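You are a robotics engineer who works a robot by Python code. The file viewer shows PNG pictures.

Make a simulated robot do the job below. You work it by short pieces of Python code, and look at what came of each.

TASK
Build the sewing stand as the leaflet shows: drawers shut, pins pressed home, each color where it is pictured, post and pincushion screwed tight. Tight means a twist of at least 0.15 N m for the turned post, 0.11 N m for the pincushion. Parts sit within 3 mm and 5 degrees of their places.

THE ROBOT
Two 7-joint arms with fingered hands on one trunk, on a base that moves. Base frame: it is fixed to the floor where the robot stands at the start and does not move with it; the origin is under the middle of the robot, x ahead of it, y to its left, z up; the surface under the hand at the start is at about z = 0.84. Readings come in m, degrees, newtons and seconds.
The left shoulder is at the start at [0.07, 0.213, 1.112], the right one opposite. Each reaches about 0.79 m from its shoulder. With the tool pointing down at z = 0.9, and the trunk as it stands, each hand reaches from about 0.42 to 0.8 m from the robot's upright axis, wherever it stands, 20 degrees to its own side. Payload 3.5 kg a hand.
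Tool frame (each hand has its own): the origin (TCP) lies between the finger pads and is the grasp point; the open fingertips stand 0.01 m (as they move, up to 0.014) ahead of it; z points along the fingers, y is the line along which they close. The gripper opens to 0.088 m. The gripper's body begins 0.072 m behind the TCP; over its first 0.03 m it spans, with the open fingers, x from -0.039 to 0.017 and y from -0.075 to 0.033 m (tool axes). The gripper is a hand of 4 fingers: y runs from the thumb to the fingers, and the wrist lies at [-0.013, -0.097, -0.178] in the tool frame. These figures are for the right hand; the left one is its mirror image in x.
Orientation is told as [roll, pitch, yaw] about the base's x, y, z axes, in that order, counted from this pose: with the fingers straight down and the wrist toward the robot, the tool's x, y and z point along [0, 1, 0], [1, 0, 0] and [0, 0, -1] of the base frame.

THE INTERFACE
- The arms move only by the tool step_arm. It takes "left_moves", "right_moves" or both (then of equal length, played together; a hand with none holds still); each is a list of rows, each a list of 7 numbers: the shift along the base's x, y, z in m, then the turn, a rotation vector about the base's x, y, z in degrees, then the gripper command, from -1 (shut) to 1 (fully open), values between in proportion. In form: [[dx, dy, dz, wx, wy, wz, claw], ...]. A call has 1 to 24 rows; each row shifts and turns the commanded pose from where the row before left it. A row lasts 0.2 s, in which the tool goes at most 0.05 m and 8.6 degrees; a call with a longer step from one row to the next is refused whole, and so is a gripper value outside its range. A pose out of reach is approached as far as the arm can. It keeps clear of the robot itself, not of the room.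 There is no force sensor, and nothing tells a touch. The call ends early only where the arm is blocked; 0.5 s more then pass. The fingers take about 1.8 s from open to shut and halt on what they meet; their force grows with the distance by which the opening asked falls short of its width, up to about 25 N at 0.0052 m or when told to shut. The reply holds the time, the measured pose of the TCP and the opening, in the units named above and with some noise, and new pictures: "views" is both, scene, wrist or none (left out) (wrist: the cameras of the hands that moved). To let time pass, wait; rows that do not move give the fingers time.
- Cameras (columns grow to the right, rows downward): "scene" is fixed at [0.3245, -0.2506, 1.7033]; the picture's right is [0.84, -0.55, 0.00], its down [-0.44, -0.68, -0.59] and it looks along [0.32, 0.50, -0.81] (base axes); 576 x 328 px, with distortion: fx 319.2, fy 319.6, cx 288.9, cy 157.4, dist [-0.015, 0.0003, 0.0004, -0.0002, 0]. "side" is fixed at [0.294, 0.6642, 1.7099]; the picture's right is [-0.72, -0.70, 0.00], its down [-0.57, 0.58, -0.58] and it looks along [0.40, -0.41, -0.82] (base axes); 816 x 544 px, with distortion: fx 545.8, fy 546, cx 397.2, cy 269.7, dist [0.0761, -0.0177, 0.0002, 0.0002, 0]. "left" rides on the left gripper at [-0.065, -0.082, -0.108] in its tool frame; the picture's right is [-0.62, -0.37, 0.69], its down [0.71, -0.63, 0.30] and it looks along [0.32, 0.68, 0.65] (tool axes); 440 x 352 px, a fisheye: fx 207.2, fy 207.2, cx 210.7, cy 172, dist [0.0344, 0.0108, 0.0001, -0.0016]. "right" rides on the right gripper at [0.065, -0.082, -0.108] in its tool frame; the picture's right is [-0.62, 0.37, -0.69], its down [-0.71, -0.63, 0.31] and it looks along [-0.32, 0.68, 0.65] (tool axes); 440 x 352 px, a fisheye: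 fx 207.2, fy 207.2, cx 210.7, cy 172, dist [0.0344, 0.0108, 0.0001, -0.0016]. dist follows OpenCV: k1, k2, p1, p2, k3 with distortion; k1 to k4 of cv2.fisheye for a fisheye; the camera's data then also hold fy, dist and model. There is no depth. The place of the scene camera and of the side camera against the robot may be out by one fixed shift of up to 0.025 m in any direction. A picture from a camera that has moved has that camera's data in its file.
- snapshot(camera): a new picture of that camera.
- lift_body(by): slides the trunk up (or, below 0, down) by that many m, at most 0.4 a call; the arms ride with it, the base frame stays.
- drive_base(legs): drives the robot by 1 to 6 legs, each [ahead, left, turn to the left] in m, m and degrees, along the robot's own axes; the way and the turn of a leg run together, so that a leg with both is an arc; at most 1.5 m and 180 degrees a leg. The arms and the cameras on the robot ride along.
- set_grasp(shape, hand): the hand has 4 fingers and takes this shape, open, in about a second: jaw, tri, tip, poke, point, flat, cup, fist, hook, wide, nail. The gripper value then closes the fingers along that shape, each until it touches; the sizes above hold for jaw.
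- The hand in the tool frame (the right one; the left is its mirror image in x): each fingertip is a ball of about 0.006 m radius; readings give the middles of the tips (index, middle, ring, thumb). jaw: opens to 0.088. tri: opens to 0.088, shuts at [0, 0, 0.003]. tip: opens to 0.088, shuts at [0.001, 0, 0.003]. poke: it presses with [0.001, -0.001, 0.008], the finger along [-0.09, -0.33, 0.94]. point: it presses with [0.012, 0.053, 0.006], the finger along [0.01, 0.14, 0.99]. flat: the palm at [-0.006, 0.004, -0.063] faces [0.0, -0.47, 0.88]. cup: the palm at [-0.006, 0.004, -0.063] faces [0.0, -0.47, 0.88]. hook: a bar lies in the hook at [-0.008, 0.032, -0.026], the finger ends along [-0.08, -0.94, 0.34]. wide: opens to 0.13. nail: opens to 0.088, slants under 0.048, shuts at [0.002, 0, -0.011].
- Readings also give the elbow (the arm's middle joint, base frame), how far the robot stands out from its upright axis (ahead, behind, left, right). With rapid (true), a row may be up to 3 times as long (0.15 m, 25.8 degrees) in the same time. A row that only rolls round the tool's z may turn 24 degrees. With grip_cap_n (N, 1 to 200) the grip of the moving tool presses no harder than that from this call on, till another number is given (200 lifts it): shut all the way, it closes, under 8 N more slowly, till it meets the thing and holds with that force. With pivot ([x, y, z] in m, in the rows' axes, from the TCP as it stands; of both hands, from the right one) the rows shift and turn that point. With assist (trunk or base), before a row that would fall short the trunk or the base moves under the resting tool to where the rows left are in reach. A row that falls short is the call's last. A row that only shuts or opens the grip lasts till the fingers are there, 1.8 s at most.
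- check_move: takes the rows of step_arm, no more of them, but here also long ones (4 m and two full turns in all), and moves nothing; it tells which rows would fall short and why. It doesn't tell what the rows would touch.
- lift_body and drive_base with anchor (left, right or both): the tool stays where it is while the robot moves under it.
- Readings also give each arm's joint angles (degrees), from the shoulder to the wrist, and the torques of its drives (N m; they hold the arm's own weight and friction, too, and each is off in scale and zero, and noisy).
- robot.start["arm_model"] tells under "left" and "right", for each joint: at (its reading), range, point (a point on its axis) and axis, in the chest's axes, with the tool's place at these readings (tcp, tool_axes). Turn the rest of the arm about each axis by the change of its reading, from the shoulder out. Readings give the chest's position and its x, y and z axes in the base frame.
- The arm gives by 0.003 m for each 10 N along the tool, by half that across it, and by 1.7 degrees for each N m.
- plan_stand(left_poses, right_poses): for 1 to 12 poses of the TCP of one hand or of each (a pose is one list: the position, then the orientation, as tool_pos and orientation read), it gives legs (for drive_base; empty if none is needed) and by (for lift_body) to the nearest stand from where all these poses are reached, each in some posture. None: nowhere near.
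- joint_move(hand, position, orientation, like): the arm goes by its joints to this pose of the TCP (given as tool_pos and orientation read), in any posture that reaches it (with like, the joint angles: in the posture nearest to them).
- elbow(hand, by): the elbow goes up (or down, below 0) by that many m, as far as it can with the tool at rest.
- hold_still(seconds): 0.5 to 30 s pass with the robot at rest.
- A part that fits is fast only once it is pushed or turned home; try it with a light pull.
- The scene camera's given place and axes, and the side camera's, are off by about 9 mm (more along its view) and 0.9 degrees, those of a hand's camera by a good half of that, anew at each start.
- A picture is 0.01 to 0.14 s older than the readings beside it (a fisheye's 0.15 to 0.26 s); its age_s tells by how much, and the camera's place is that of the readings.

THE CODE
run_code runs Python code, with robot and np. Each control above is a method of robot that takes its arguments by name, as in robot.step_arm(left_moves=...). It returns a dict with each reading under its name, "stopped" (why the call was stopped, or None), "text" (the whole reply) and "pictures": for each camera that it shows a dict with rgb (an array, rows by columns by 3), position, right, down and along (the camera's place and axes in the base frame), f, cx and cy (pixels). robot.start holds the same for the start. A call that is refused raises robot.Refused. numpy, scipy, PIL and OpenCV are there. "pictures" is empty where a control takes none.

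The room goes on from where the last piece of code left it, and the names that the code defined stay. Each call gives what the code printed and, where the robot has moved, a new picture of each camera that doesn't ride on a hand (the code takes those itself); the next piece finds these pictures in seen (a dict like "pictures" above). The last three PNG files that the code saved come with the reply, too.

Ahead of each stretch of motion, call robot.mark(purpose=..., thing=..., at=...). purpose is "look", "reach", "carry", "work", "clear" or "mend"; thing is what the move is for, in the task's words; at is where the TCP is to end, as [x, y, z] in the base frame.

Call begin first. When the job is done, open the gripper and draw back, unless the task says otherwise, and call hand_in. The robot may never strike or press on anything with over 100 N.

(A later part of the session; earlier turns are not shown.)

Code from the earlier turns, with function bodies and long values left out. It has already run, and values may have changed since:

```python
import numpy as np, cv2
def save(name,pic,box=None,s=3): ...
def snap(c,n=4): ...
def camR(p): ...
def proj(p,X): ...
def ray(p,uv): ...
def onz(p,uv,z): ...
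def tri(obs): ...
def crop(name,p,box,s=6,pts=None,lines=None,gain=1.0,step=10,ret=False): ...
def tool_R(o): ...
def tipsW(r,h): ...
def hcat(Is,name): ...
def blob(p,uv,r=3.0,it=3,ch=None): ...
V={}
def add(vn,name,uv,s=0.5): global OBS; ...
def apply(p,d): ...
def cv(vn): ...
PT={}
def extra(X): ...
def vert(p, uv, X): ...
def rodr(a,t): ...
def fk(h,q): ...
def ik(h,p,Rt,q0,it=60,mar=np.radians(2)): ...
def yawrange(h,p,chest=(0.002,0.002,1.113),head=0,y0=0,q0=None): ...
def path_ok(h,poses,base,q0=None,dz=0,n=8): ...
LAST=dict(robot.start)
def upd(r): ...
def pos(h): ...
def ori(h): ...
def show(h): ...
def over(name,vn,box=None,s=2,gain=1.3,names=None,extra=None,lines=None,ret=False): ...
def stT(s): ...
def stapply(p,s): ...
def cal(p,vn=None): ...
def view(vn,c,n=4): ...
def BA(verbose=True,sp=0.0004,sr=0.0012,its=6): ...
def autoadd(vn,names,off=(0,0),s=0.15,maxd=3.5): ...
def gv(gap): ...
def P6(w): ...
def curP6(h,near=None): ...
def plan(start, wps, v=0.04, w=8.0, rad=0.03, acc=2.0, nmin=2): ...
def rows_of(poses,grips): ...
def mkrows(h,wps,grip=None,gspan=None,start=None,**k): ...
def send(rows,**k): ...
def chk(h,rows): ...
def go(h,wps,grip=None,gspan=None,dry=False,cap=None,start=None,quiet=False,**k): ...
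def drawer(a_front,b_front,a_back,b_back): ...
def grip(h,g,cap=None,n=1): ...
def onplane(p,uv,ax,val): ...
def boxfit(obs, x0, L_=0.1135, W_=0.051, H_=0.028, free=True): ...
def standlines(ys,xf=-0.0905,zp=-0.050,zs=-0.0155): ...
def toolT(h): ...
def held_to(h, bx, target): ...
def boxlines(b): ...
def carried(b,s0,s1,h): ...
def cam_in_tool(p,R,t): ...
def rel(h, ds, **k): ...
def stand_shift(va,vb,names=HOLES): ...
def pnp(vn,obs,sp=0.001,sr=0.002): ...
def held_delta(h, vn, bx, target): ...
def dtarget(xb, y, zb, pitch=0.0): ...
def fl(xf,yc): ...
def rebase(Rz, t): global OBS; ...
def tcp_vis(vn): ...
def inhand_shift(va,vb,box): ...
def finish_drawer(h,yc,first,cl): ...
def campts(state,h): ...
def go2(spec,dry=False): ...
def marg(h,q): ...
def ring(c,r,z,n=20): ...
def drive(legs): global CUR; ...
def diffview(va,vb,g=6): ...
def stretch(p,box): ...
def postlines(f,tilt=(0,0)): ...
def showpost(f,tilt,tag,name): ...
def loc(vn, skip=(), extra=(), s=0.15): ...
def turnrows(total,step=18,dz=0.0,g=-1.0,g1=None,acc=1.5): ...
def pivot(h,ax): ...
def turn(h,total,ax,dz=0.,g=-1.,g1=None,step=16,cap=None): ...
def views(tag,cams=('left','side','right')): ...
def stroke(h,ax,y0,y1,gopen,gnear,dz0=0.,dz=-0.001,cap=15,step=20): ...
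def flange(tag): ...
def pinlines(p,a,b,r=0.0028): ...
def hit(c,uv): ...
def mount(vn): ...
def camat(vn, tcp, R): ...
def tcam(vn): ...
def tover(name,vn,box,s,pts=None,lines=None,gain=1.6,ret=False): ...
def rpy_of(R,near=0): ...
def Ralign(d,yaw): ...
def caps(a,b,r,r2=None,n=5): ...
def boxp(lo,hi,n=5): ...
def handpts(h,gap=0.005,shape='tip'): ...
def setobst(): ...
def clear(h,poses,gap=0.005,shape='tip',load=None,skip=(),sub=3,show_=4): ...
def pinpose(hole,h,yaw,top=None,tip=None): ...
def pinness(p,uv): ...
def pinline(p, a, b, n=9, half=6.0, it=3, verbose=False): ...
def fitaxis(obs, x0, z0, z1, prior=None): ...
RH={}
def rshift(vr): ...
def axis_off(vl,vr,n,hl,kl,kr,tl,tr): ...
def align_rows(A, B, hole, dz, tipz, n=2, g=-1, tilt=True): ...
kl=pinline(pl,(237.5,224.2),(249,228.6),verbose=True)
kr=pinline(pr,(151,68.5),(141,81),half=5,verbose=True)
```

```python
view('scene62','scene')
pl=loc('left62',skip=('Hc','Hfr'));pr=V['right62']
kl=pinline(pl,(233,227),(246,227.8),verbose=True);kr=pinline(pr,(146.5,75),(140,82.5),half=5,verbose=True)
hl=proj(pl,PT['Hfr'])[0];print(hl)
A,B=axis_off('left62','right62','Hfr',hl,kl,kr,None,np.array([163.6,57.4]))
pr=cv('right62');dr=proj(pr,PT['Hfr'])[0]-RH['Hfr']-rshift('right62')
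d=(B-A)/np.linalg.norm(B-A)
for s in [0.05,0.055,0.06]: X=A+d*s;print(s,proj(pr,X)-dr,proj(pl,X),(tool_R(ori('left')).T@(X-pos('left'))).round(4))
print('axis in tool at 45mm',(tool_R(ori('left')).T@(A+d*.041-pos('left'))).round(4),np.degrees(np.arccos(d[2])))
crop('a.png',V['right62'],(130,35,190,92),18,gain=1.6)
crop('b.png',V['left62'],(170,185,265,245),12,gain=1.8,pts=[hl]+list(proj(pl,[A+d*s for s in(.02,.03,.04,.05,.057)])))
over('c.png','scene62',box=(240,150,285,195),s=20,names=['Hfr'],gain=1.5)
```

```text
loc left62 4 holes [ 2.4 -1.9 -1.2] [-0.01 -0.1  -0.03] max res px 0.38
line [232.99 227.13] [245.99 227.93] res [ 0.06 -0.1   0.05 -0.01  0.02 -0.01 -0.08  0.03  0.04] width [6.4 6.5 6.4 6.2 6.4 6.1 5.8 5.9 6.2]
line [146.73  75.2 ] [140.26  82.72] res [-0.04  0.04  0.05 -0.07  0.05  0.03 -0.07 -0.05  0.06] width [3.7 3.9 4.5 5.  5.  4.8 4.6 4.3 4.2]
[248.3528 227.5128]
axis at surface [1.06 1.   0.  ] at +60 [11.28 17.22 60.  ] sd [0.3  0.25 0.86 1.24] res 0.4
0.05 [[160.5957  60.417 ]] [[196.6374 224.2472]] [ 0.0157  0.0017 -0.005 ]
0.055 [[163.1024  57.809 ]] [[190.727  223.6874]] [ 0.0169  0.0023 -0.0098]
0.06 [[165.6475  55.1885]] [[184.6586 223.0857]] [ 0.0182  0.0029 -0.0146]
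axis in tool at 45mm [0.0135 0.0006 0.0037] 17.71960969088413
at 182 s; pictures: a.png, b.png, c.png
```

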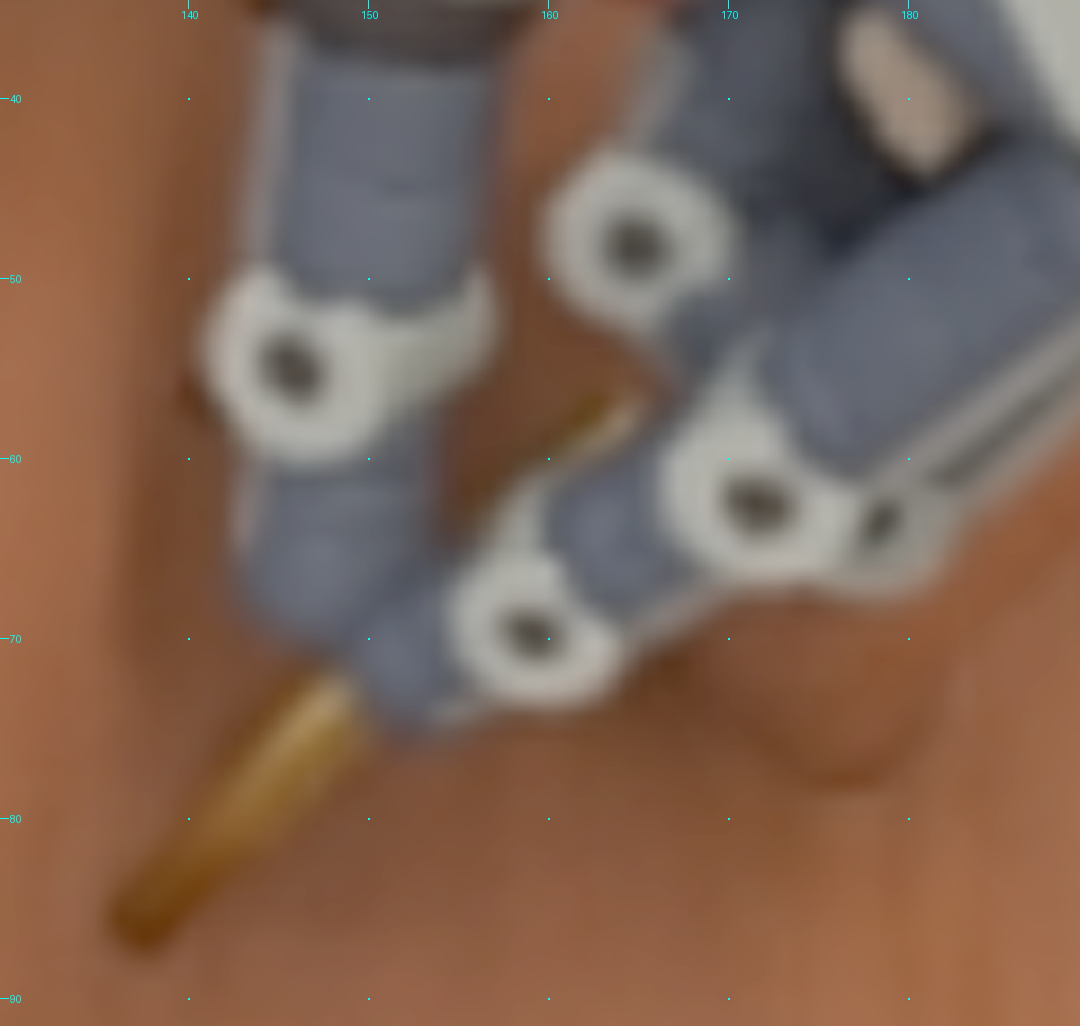

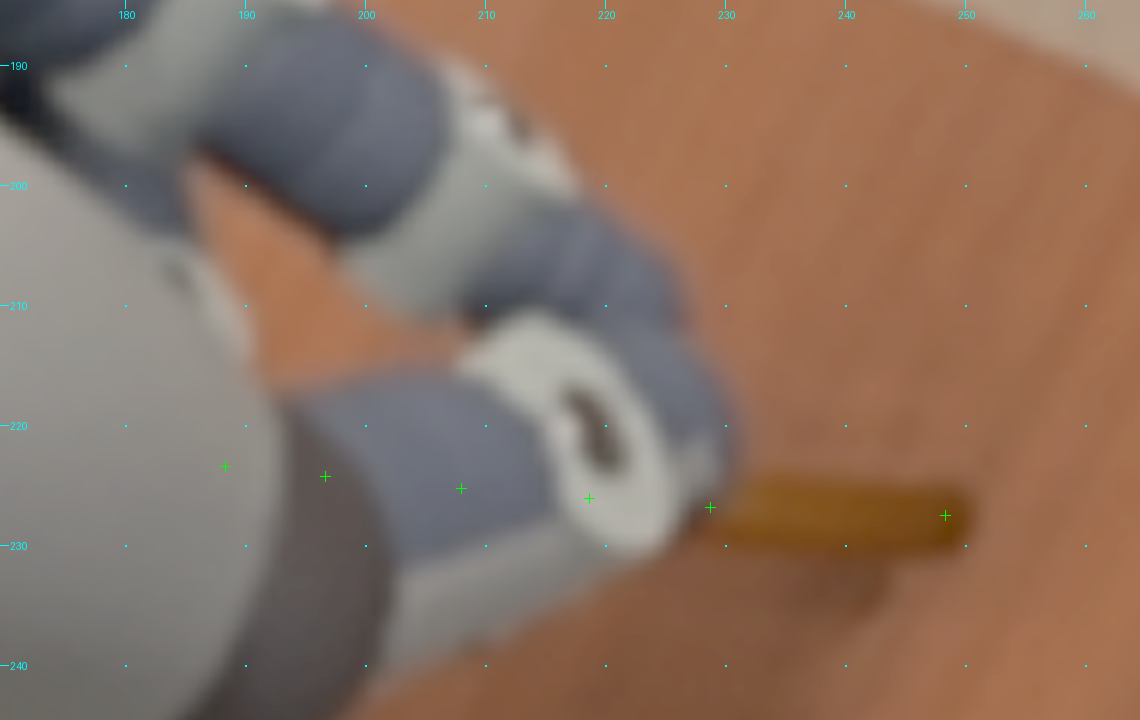

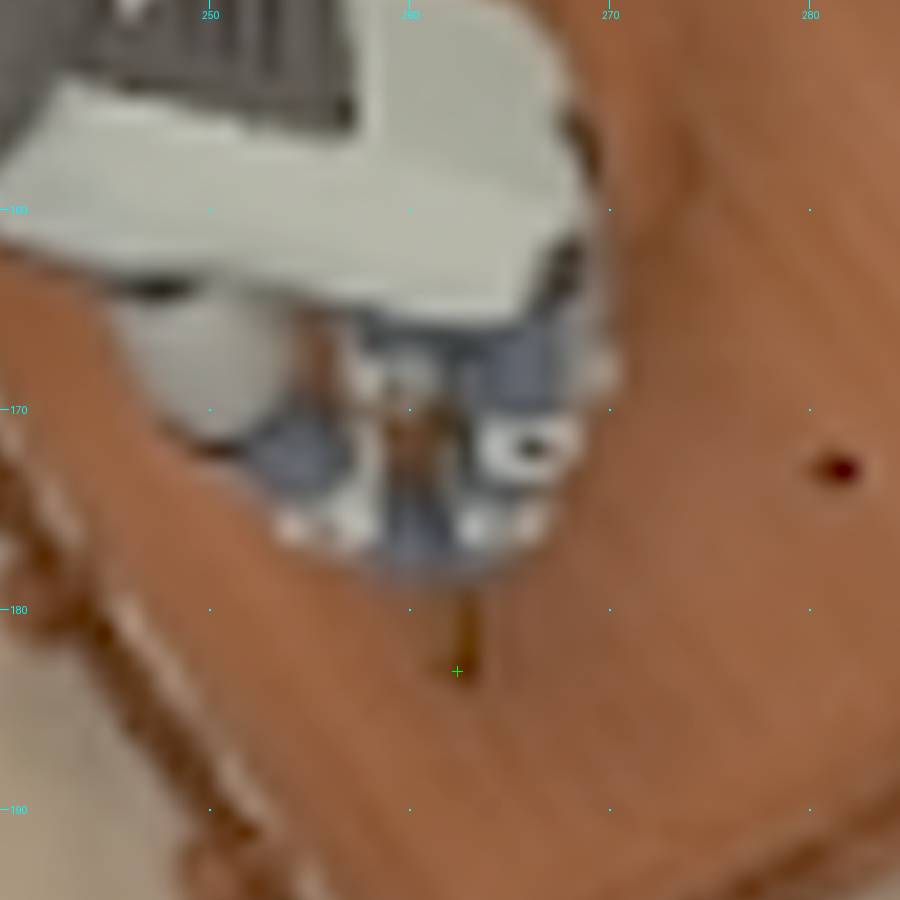

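```python
robot.mark(purpose='mend',thing='pin',at=[0.527,0.22,0.944])
R=tool_R(ori('left'));g=gv(0.021)
mv=R@np.array([0.0125,0.0008,0]);print(mv)
rows=[[0,0,0,0,0,0,g]]+[[float(mv[0]*f),float(mv[1]*f),float(mv[2]*f),0,0,0,g] for f in(.3,.4,.3)]
send({'left':rows},grip_cap_n=2.5);show('left');print(LAST['left_fingertips'])
views(63,('left','right'));view('scene63','scene')
crop('a.png',V['right63'],(125,35,190,92),16,gain=1.6)
tover('b.png','left63',(190,180,275,250),14,pts=V['left63']['tips'][[0,3]],gain=1.8)
```

```text
[ 0.006   0.011  -0.0006]
left t 183.6 pos [0.528  0.219  0.9431] ori [ -3.3  -5.3 -24.8] gap 0.023 q [139.3, 7.4, 53.5, 129.5, 37.4, 20.0, 2.4] stop None chest [0.1121, 0.2391, 1.1119]
[[0.0005, 0.0164, 0.0033], [0.0062, -0.0026, -0.0398], [0.0213, -0.0061, -0.0458], [-0.0001, -0.0185, 0.0028]]
at 184 s; pictures: scene, side, a.png, b.png
```

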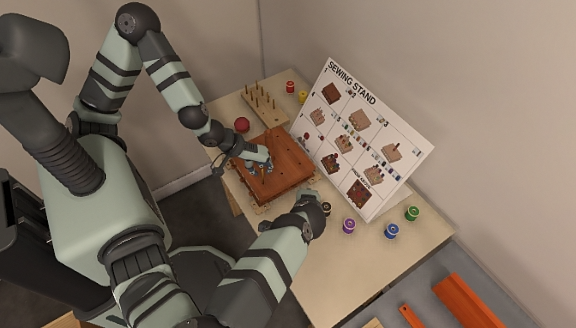

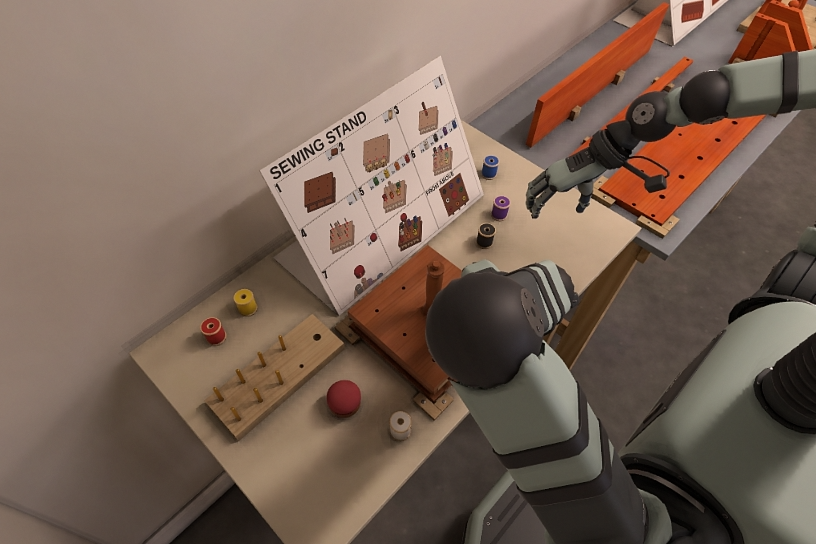

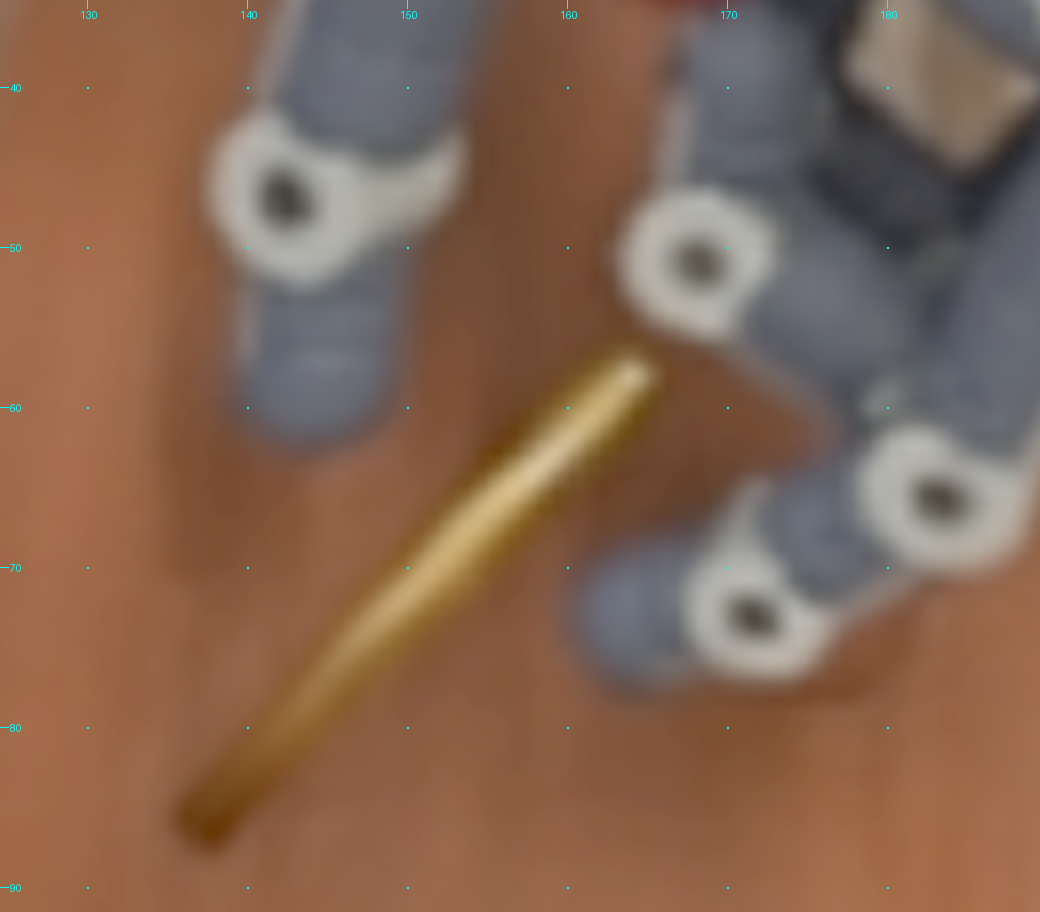

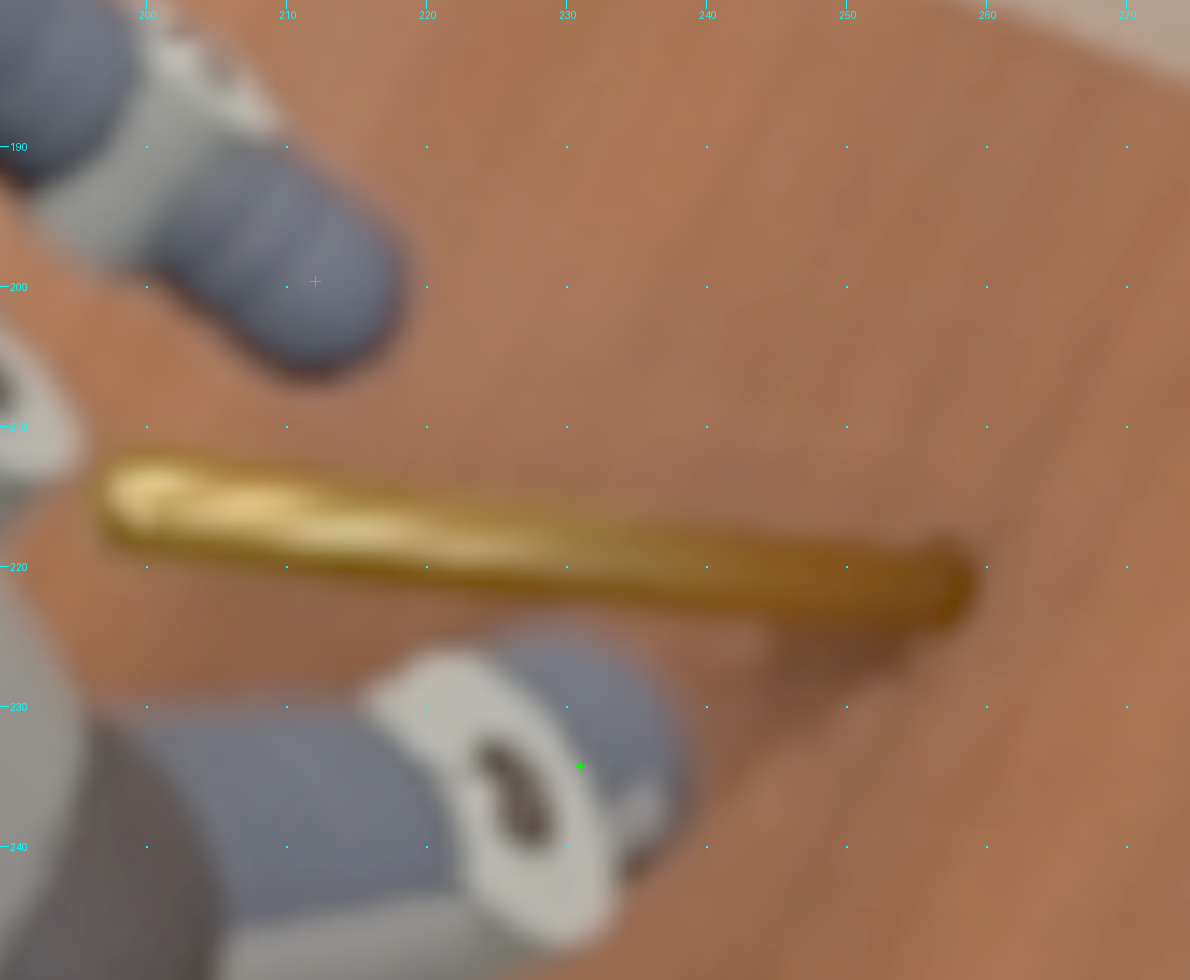

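```python
hl=np.array([256.7,221.3])
pl=loc('left63',skip=('Hc','Hfr'),extra=[(PT['Hfr'],hl,.3)]);pr=V['right63'];print(proj(pl,PT['Hfr']),tcp_vis('left63'),pos('left'))
kl=pinline(pl,(236,219.5),(251,220.8),verbose=True);kr=pinline(pr,(156,66),(141,82),half=5,verbose=True)
kl2=pinline(pl,(203,215.8),(219,217.8),verbose=True)
tl=np.array([200.4,215.6]);tr=np.array([163.5,58.2])
A,B=axis_off('left63','right63','Hfr',proj(pl,PT['Hfr'])[0],np.vstack([kl,kl2[::2]]),kr,tl,tr)
pr=cv('right63');dr=proj(pr,PT['Hfr'])[0]-RH['Hfr']-rshift('right63')
I,r1=tri([(pl,np.array([211.6,199.9])),(pr,np.array([164.9,73.2])+dr)]);T,r2=tri([(pl,np.array([230.5,232.9])),(pr,np.array([144.2,58.3])+dr)])
print(I,r1,T,r2,np.linalg.norm(I-T))
R=tool_R(ori('left'));t=tcp_vis('left63');print('tool I',(R.T@(I-t)).round(4),'T',(R.T@(T-t)).round(4))
d=(B-A)/np.linalg.norm(B-A);M=(I+T)/2;Cp=A+d*((M-A)@d);print('pin minus tips mid (tool mm)',(R.T@(Cp-M)*1000).round(2),'along',(M-A)@d,'tilt',np.degrees(np.arccos(d[2])),'dir tool',(R.T@d).round(3))
```

```text
loc left63 5 holes [ 3.2 -4.4 -1.1] [ 0.03 -0.09 -0.03] max res px 0.33
[[256.743  221.5131]] [0.5236 0.2152 0.9431] [0.528  0.219  0.9431]
line [235.95 220.13] [250.97 221.2 ] res [ 0.17 -0.08 -0.07 -0.05 -0.05  0.01  0.    0.05  0.01] width [6.9 6.8 6.7 6.6 6.3 6.2 6.2 6.3 6. ]
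line [156.21  66.2 ] [140.87  81.87] res [ 0.03 -0.21  0.16  0.01 -0.07  0.12  0.08  0.03 -0.14] width [3.5 3.4 4.3 3.9 3.5 4.  4.5 4.5 4. ]
line [203.02 215.66] [218.98 217.94] res [-0.02  0.06  0.11  0.01 -0.21 -0.08  0.02  0.07  0.04] width [7.5 6.  5.6 6.6 6.3 5.5 5.  5.  5.6]
axis at surface [0.97 0.83 0.  ] at +60 [12.47 16.35 60.  ] sd [0.37 0.19 0.48 0.24] res 1.8
top ball [10.1 14.1 52.5]
[0.5401 0.209  0.9414] [array([-0.6, -0.1]), array([-0.3,  0.1])] [0.508  0.2219 0.9396] [array([-0.6, -0.2]), array([-0.3,  0.1])] 0.034665446425747704
tool I [0.0015 0.0173 0.0033] T [-0.0003 -0.0173  0.0019]
pin minus tips mid (tool mm) [4.69 1.91 1.5 ] along 0.04016556208943002 tilt 17.848018103807053 dir tool [ 0.245  0.15  -0.958]
at 184 s; pictures: none, as the robot has not moved
```

```python
mv=R@np.array([0.0052,0.0019,0.001])
send({'left':[[float(mv[0]*f),float(mv[1]*f),float(mv[2]*f),0,0,0,gv(0.015)] for f in(.55,.45)]});show('left');print(LAST['left_fingertips'])
views(64,('left','right'))
crop('a.png',V['right64'],(125,40,190,92),16,gain=1.6)
tover('b.png','left64',(190,185,275,245),14,pts=V['left64']['tips'][[0,3]],gain=1.8)
```

```text
left t 184.5 pos [0.5311 0.2214 0.94  ] ori [ -3.2  -5.3 -24.9] gap 0.017 q [138.8, 8.0, 52.8, 129.1, 36.8, 20.1, 1.1] stop None chest [0.1121, 0.2389, 1.1119]
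[[-0.0002, 0.0124, 0.0037], [0.0068, -0.0035, -0.042], [0.0214, -0.0056, -0.0471], [-0.0002, -0.0142, 0.0019]]
at 184 s; pictures: scene, side, a.png, b.png
```

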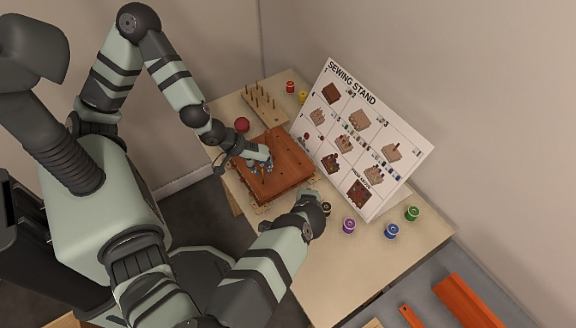

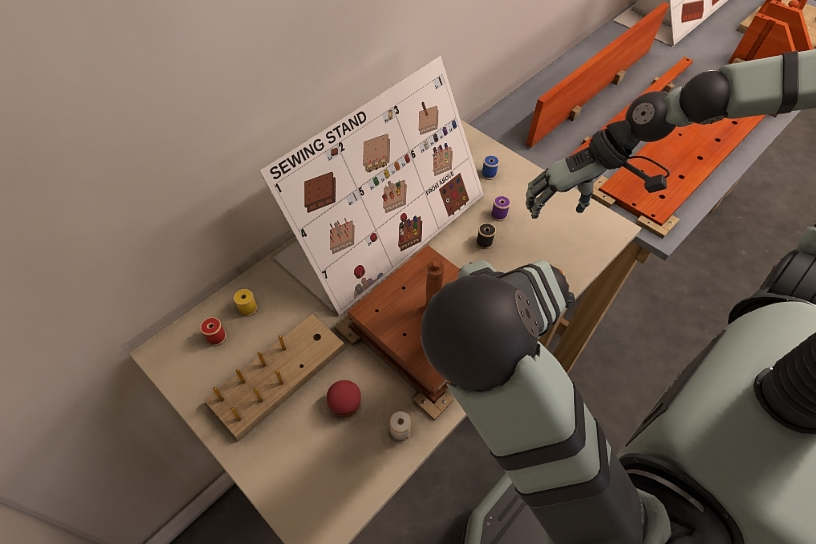

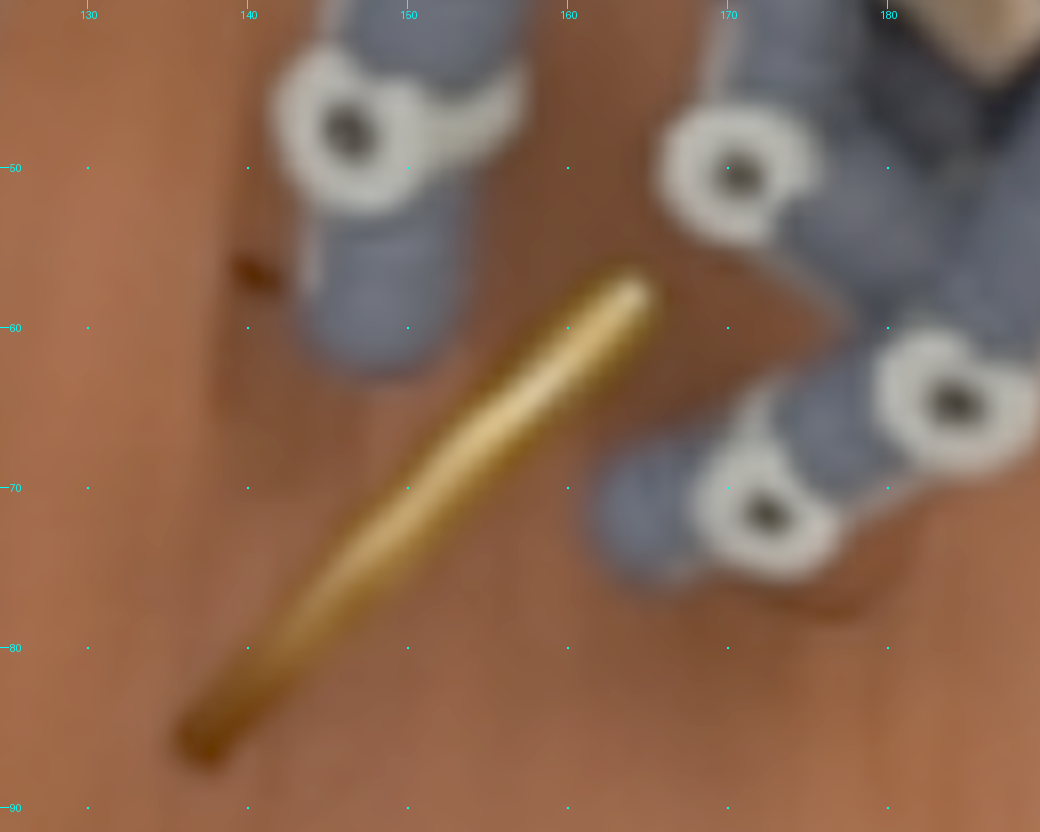

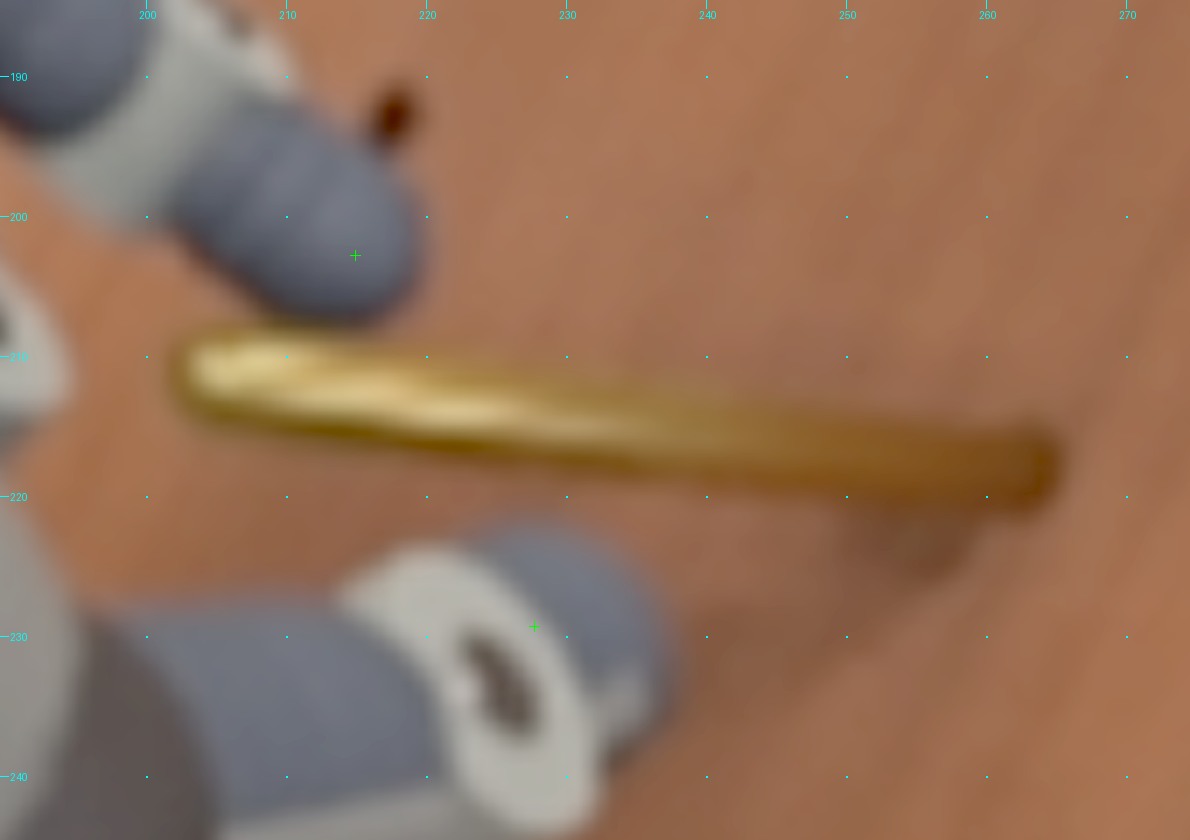

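```python
pl=loc('left64',skip=('Hc','Hfr'),extra=[(PT['Hfr'],np.array([262.7,217.9]),.3)]);pr=V['right64'];print(proj(pl,PT['Hfr']),tcp_vis('left64'),pos('left'))
kl=pinline(pl,(238,215.5),(257,217.7),verbose=True);kr=pinline(pr,(156,66),(141,82),half=5,verbose=True)
A,B=axis_off('left64','right64','Hfr',proj(pl,PT['Hfr'])[0],kl,kr,np.array([205.6,211.3]),np.array([163.5,58.2]))
pr=cv('right64');dr=proj(pr,PT['Hfr'])[0]-RH['Hfr']-rshift('right64')
I,r1=tri([(pl,np.array([213.1,201.4])),(pr,np.array([165.6,71.7])+dr)]);T,r2=tri([(pl,np.array([229,230.4])),(pr,np.array([148.1,58.6])+dr)])
R=tool_R(ori('left'));t=tcp_vis('left64');print('tool I',(R.T@(I-t)).round(4),'T',(R.T@(T-t)).round(4),r1,r2)
d=(B-A)/np.linalg.norm(B-A);M=(I+T)/2;Cp=A+d*((M-A)@d);off=R.T@(Cp-M);print('pin minus tips mid (tool mm)',(off*1000).round(2),'along',(M-A)@d,'tilt',np.degrees(np.arccos(d[2])))
if abs(off[0])<0.001 and abs(off[1])<0.0013:
    grip('left',-1,cap=2.5)
    views(65,('left','right'))
    crop('a.png',V['right65'],(125,40,190,92),16,gain=1.6)
    tover('b.png','left65',(190,185,275,245),14,pts=V['left65']['tips'][[0,3]],gain=1.8)
```

```text
loc left64 5 holes [ 2.5 -1.3 -1.8] [ 0.04 -0.08  0.02] max res px 0.18
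[[262.6875 217.8887]] [0.5281 0.2201 0.9424] [0.5311 0.2214 0.94  ]
line [237.95 215.93] [256.98 217.86] res [-0.1   0.09  0.01  0.05 -0.03  0.02 -0.03  0.04 -0.04] width [6.7 6.7 6.9 6.8 6.5 6.4 6.3 6.4 5.8]
line [156.02  66.02] [140.87  81.88] res [ 0.09 -0.04 -0.03 -0.17  0.19 -0.15  0.09  0.06 -0.05] width [3.9 3.7 3.9 3.6 4.  3.6 4.5 4.5 4.4]
axis at surface [1.11 1.04 0.  ] at +60 [12.21 16.42 60.  ] sd [0.37 0.19 0.49 0.34] res 0.9
top ball [10.2 14.1 52.7]
tool I [0.0011 0.0149 0.0036] T [-0.0001 -0.0153  0.0021] [array([-0.5, -0.1]), array([-0.3,  0.1])] [array([-0.5, -0.1]), array([-0.3,  0.1])]
pin minus tips mid (tool mm) [-1.36  0.16 -0.32] along 0.04113711391848706 tilt 17.54078022940537
at 184 s; pictures: none, as the robot has not moved
```

```python
grip('left',-1,cap=2.5)
views(65,('left','right'))
crop('a.png',V['right65'],(125,40,190,92),16,gain=1.6)
tover('b.png','left65',(190,185,275,245),14,pts=V['left65']['tips'][[0,3]],gain=1.8)
```

```text
left t 185.8 pos [0.5309 0.2215 0.9402] ori [ -3.2  -5.2 -24.9] gap 0.0 q [138.8, 8.1, 52.9, 129.1, 36.9, 20.0, 1.1] stop None chest [0.112, 0.239, 1.1119]
   tips [[-0.0018, 0.0031, 0.0038], [0.0078, -0.0037, -0.0423], [0.0217, -0.0062, -0.049], [0.0006, -0.0096, 0.0029]]
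at 186 s; pictures: scene, side, a.png, b.png
```

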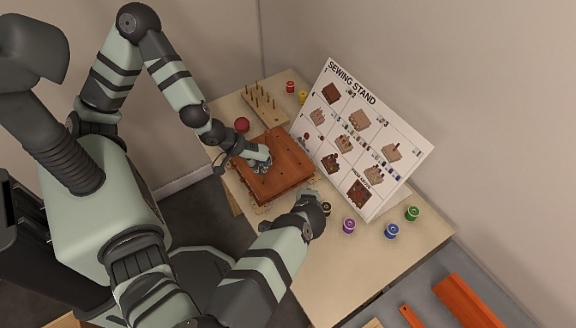

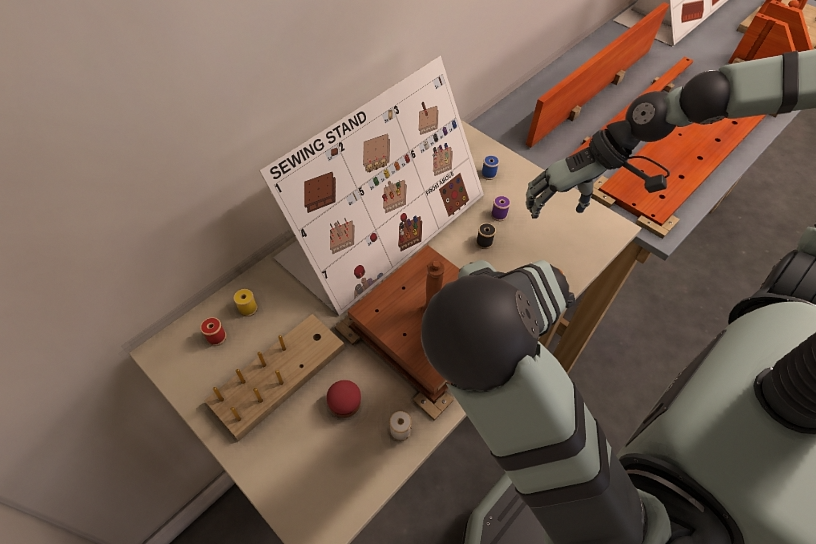

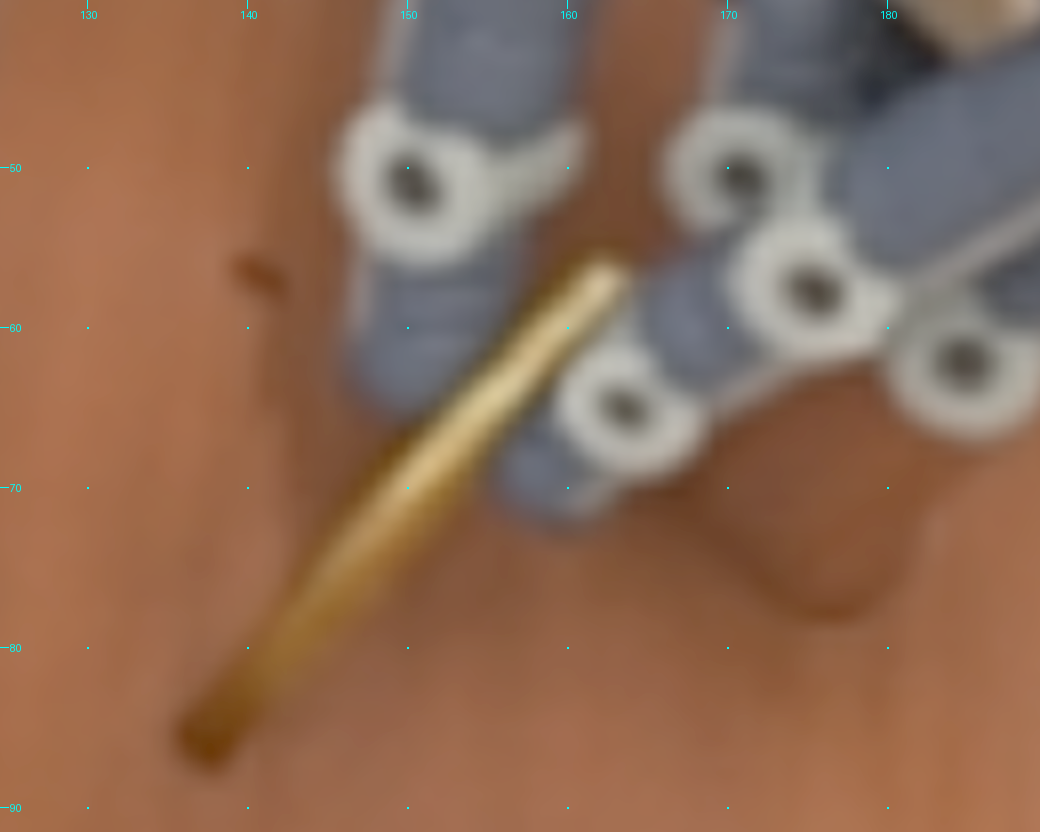

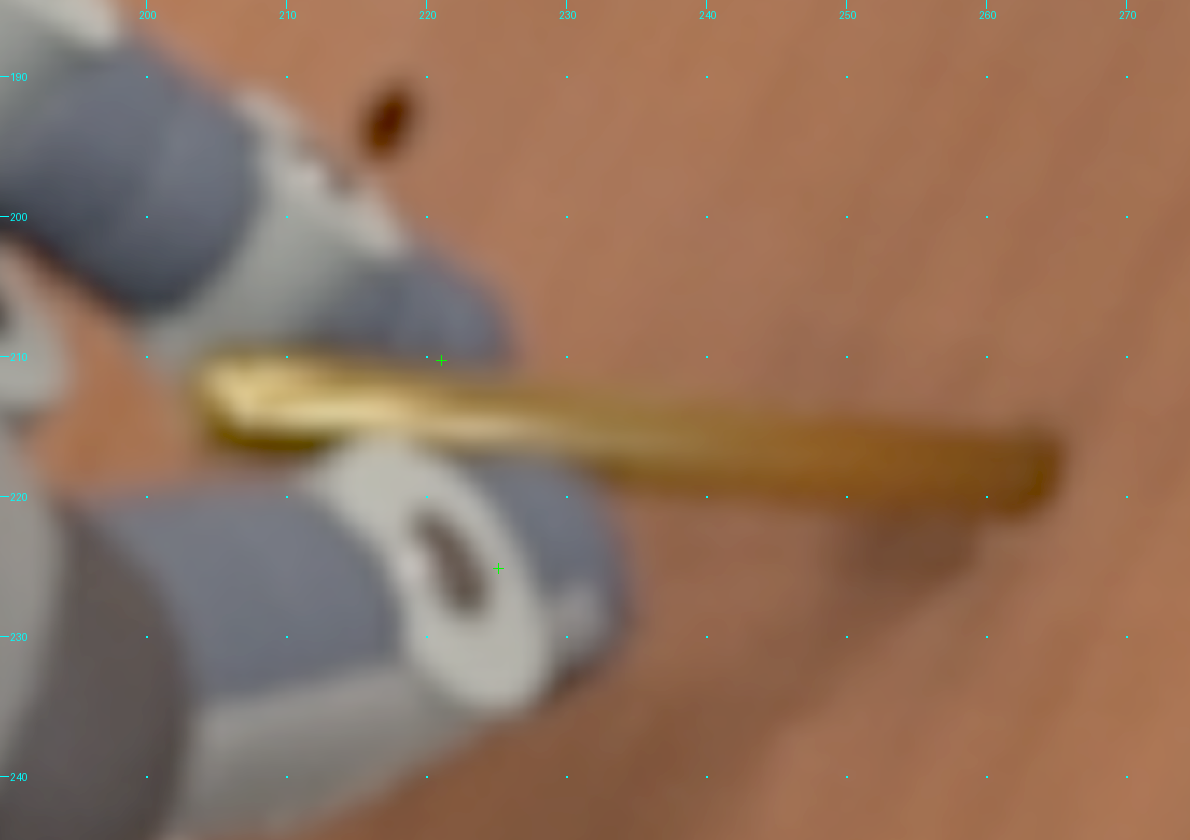

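```python
def pinstate(tag,n,hl,seg_l,seg_r,tl,tr,Il=None,Ir=None,Tl=None,Tr=None):
    vl,vr='left%d'%tag,'right%d'%tag
    pl=loc(vl,skip=('Hc',n),extra=[(PT[n],np.array(hl),.3)] if hl is not None else [])
    kl=pinline(pl,*seg_l,verbose=True);kr=pinline(V[vr],*seg_r,half=5,verbose=True)
    A,B=axis_off(vl,vr,n,proj(pl,PT[n])[0],kl,kr,None if tl is None else np.array(tl),None if tr is None else np.array(tr))
    pr=cv(vr);dr=proj(pr,PT[n])[0]-RH[n]-rshift(vr)
    R=tool_R(V[vl]['ori']);t=tcp_vis(vl);d=(B-A)/np.linalg.norm(B-A)
    a,dd=R.T@(A-t),R.T@d;print('tcp',t.round(4),'pin at z=3mm (tool)',((a+dd*(0.003-a[2])/dd[2])*1000).round(1),'tilt',np.degrees(np.arccos(d[2])).round(1))
    for nm,l,r_ in(('I',Il,Ir),('T',Tl,Tr)):
        if l is not None:
            X,e=tri([(pl,np.array(l)),(pr,np.array(r_)+dr)]);print(nm,(R.T@(X-t)*1000).round(1),e,'dist to axis',np.linalg.norm(np.cross(X-A,d)).round(4))
    return A,B
A,B=pinstate(65,'Hfr',(262.7,218.1),((238,216),(257,218)),((152,67.5),(141,81.5)),(207.2,212.9),(162.1,57.2),(219.3,210.3),(159.3,68.5),(226,225.3),(151.3,61.6))
```

```text
loc left65 5 holes [ 2.6 -1.9 -1.3] [ 0.03 -0.04  0.  ] max res px 0.28
line [237.94 216.57] [257.   217.99] res [-0.01 -0.07 -0.01  0.05  0.12  0.03 -0.07 -0.01 -0.02] width [7.  7.1 6.9 6.6 6.6 6.6 6.5 6.3 5.8]
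line [152.34  67.77] [140.94  81.46] res [ 0.01 -0.01  0.04 -0.16  0.04  0.12  0.03 -0.04 -0.03] width [5.4 4.  4.3 4.5 4.3 5.1 4.5 4.3 3.9]
axis at surface [0.48 0.47 0.  ] at +60 [ 8.35 15.89 60.  ] sd [0.36 0.2  0.52 0.34] res 0.7
top ball [ 7.4 13.9 53.1]
tcp [0.5283 0.2199 0.9423] pin at z=3mm (tool) [-2.5 -2.6  3. ] tilt 16.1
I [0.3 5.  4.6] [array([-0.2, -0. ]), array([-0.1,  0. ])] dist to axis 0.0082
T [ 0.7 -9.7  3.4] [array([-0.3, -0.1]), array([-0.2,  0. ])] dist to axis 0.0078
at 186 s; pictures: none, as the robot has not moved
```

```python
c=A+(B-A)*0.0395/0.06-PT['Hfr'];print(c)
rows=[[float(-c[0]*f),float(-c[1]*f),dz,0,0,0,-1] for f,dz in((.3,.0004),(.4,-.0002),(.3,-.0012))]
send({'left':rows});show('left');print(LAST['left_fingertips'])
views(66,('left','right'))
crop('a.png',V['right66'],(125,40,190,92),16,gain=1.6)
tover('b.png','left66',(190,185,275,245),14,pts=V['left66']['tips'][[0,3]],gain=1.8)
```

```text
[0.0057 0.0106 0.0395]
left t 186.7 pos [0.5252 0.2119 0.9411] ori [ -3.2  -5.3 -24.9] gap 0.0 q [139.1, 5.8, 54.1, 128.6, 37.7, 19.8, 3.6] stop None chest [0.1118, 0.239, 1.112]
[[-0.0023, 0.004, 0.0028], [0.0069, -0.0026, -0.0445], [0.0208, -0.005, -0.051], [0.0013, -0.008, 0.0034]]
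at 187 s; pictures: scene, side, a.png, b.png
```

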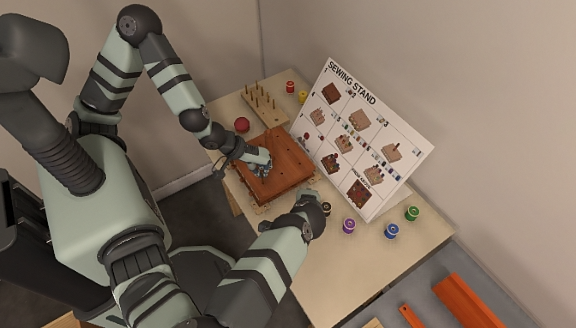

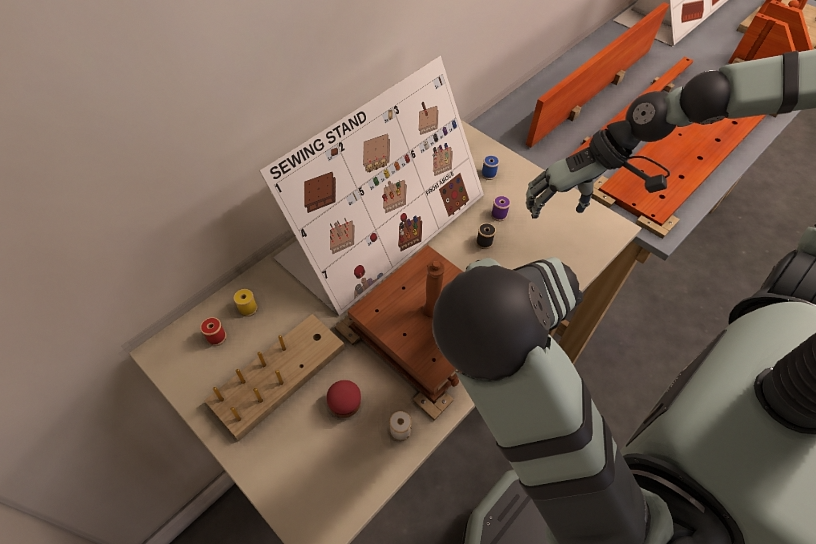

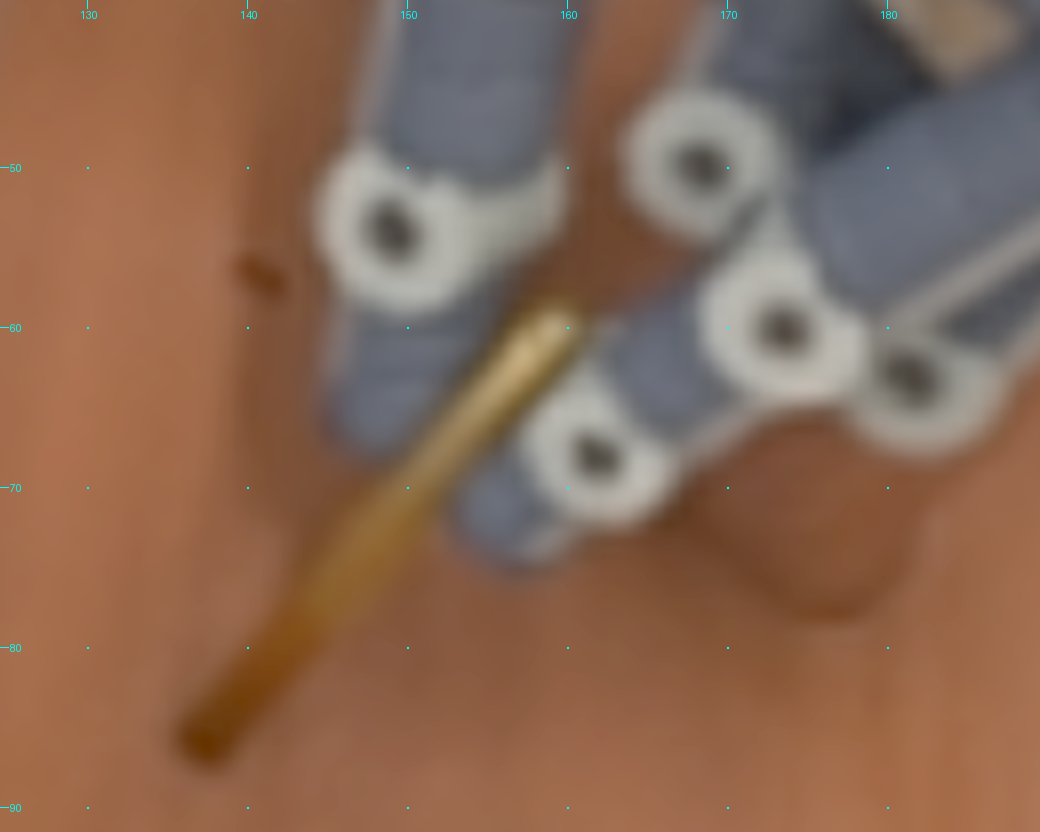

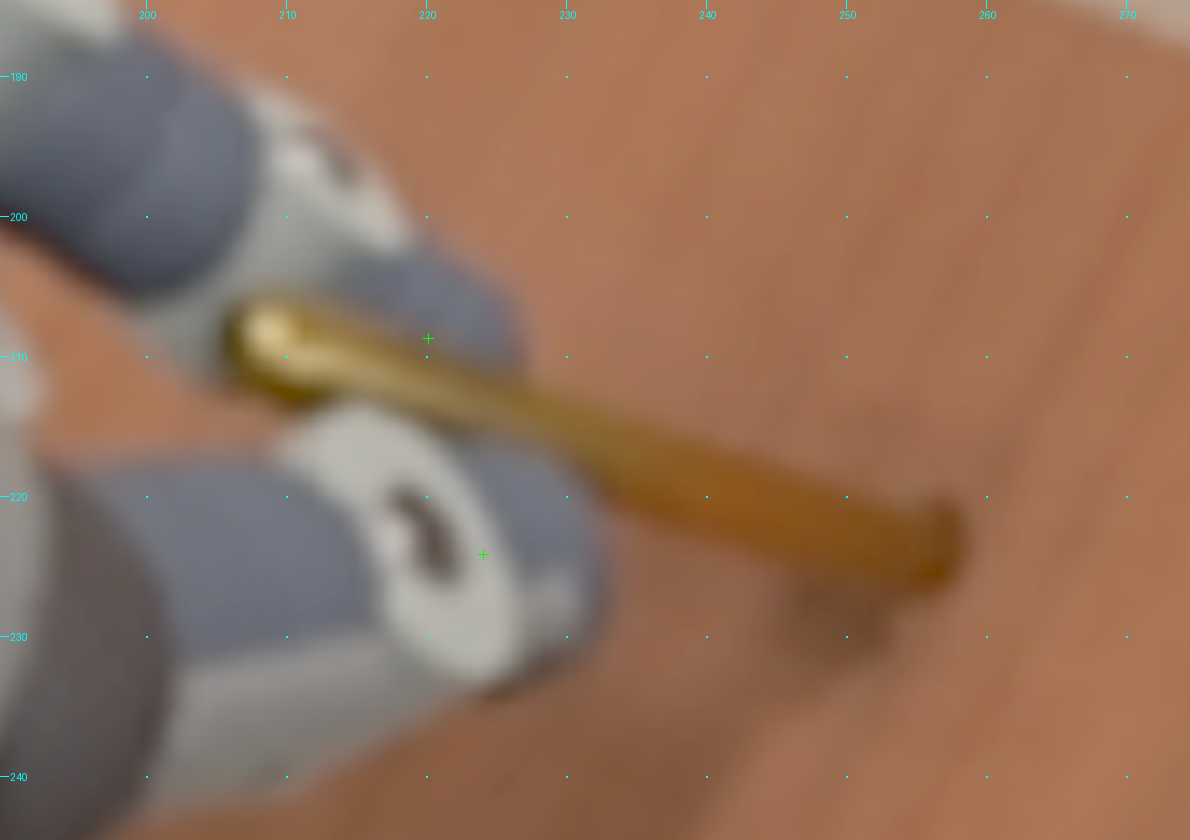

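```python
A,B=pinstate(66,'Hfr',(255.5,223.4),((236,217.8),(250,222.3)),((151,69.5),(141,81.5)),(209.3,209.4),(158.9,60.2),(220.2,209.7),(157,71.2),(224.5,224),(149.3,64.2))
```

```text
loc left66 4 holes [-0.9  0.9 -2.3] [-0.02 -0.06  0.1 ] max res px 0.2
line [235.82 218.36] [249.88 222.67] res [ 0.04 -0.01 -0.06 -0.03 -0.01  0.08  0.04 -0.07  0.01] width [6.8 6.7 6.6 6.4 6.4 6.6 6.4 6.1 5.8]
line [151.06  69.55] [140.95  81.46] res [ 0.07  0.03 -0.07 -0.25  0.06  0.21  0.01 -0.03 -0.03] width [4.8 4.6 4.7 4.2 4.7 4.4 3.9 3.9 3.8]
axis at surface [0.97 1.04 0.  ] at +60 [ 3.12  4.42 60.  ] sd [0.33 0.15 0.45 0.26] res 1.1
top ball [ 2.6  4.  53.8]
tcp [0.5244 0.213  0.9425] pin at z=3mm (tool) [-2.4 -1.9  3. ] tilt 3.8
I [-0.1  5.4  5.2] [array([-0.4, -0.1]), array([-0.2,  0.1])] dist to axis 0.0078
T [ 1.  -8.4  3.4] [array([0.3, 0.1]), array([ 0.2, -0.1])] dist to axis 0.0073
at 187 s; pictures: none, as the robot has not moved
```

```python
robot.mark(purpose='work',thing='pin',at=[0.523,0.209,0.93])
send({'left':[[-0.0014,-0.0022,-0.001,0,0,0,-1],[-0.0003,-0.0004,-0.0025,0,0,0,-1],[0,0,-0.0025,0,0,0,-1]]});show('left');print(LAST['left_fingertips'])
views(67,('left','right'))
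crop('a.png',V['right67'],(125,40,190,92),16,gain=1.6)
tover('b.png','left67',(190,185,275,245),14,pts=V['left67']['tips'][[0,3]],gain=1.8)
```

```text
left t 187.6 pos [0.5241 0.2075 0.9347] ori [ -3.2  -5.2 -24.9] gap 0.0 q [138.2, 4.5, 54.0, 128.6, 37.8, 21.0, 4.5] stop None chest [0.1122, 0.239, 1.1119]
[[-0.0021, 0.0024, 0.0023], [0.0069, -0.0026, -0.0445], [0.0208, -0.005, -0.051], [0.0008, -0.0054, 0.0022]]
at 188 s; pictures: scene, side, a.png, b.png
```

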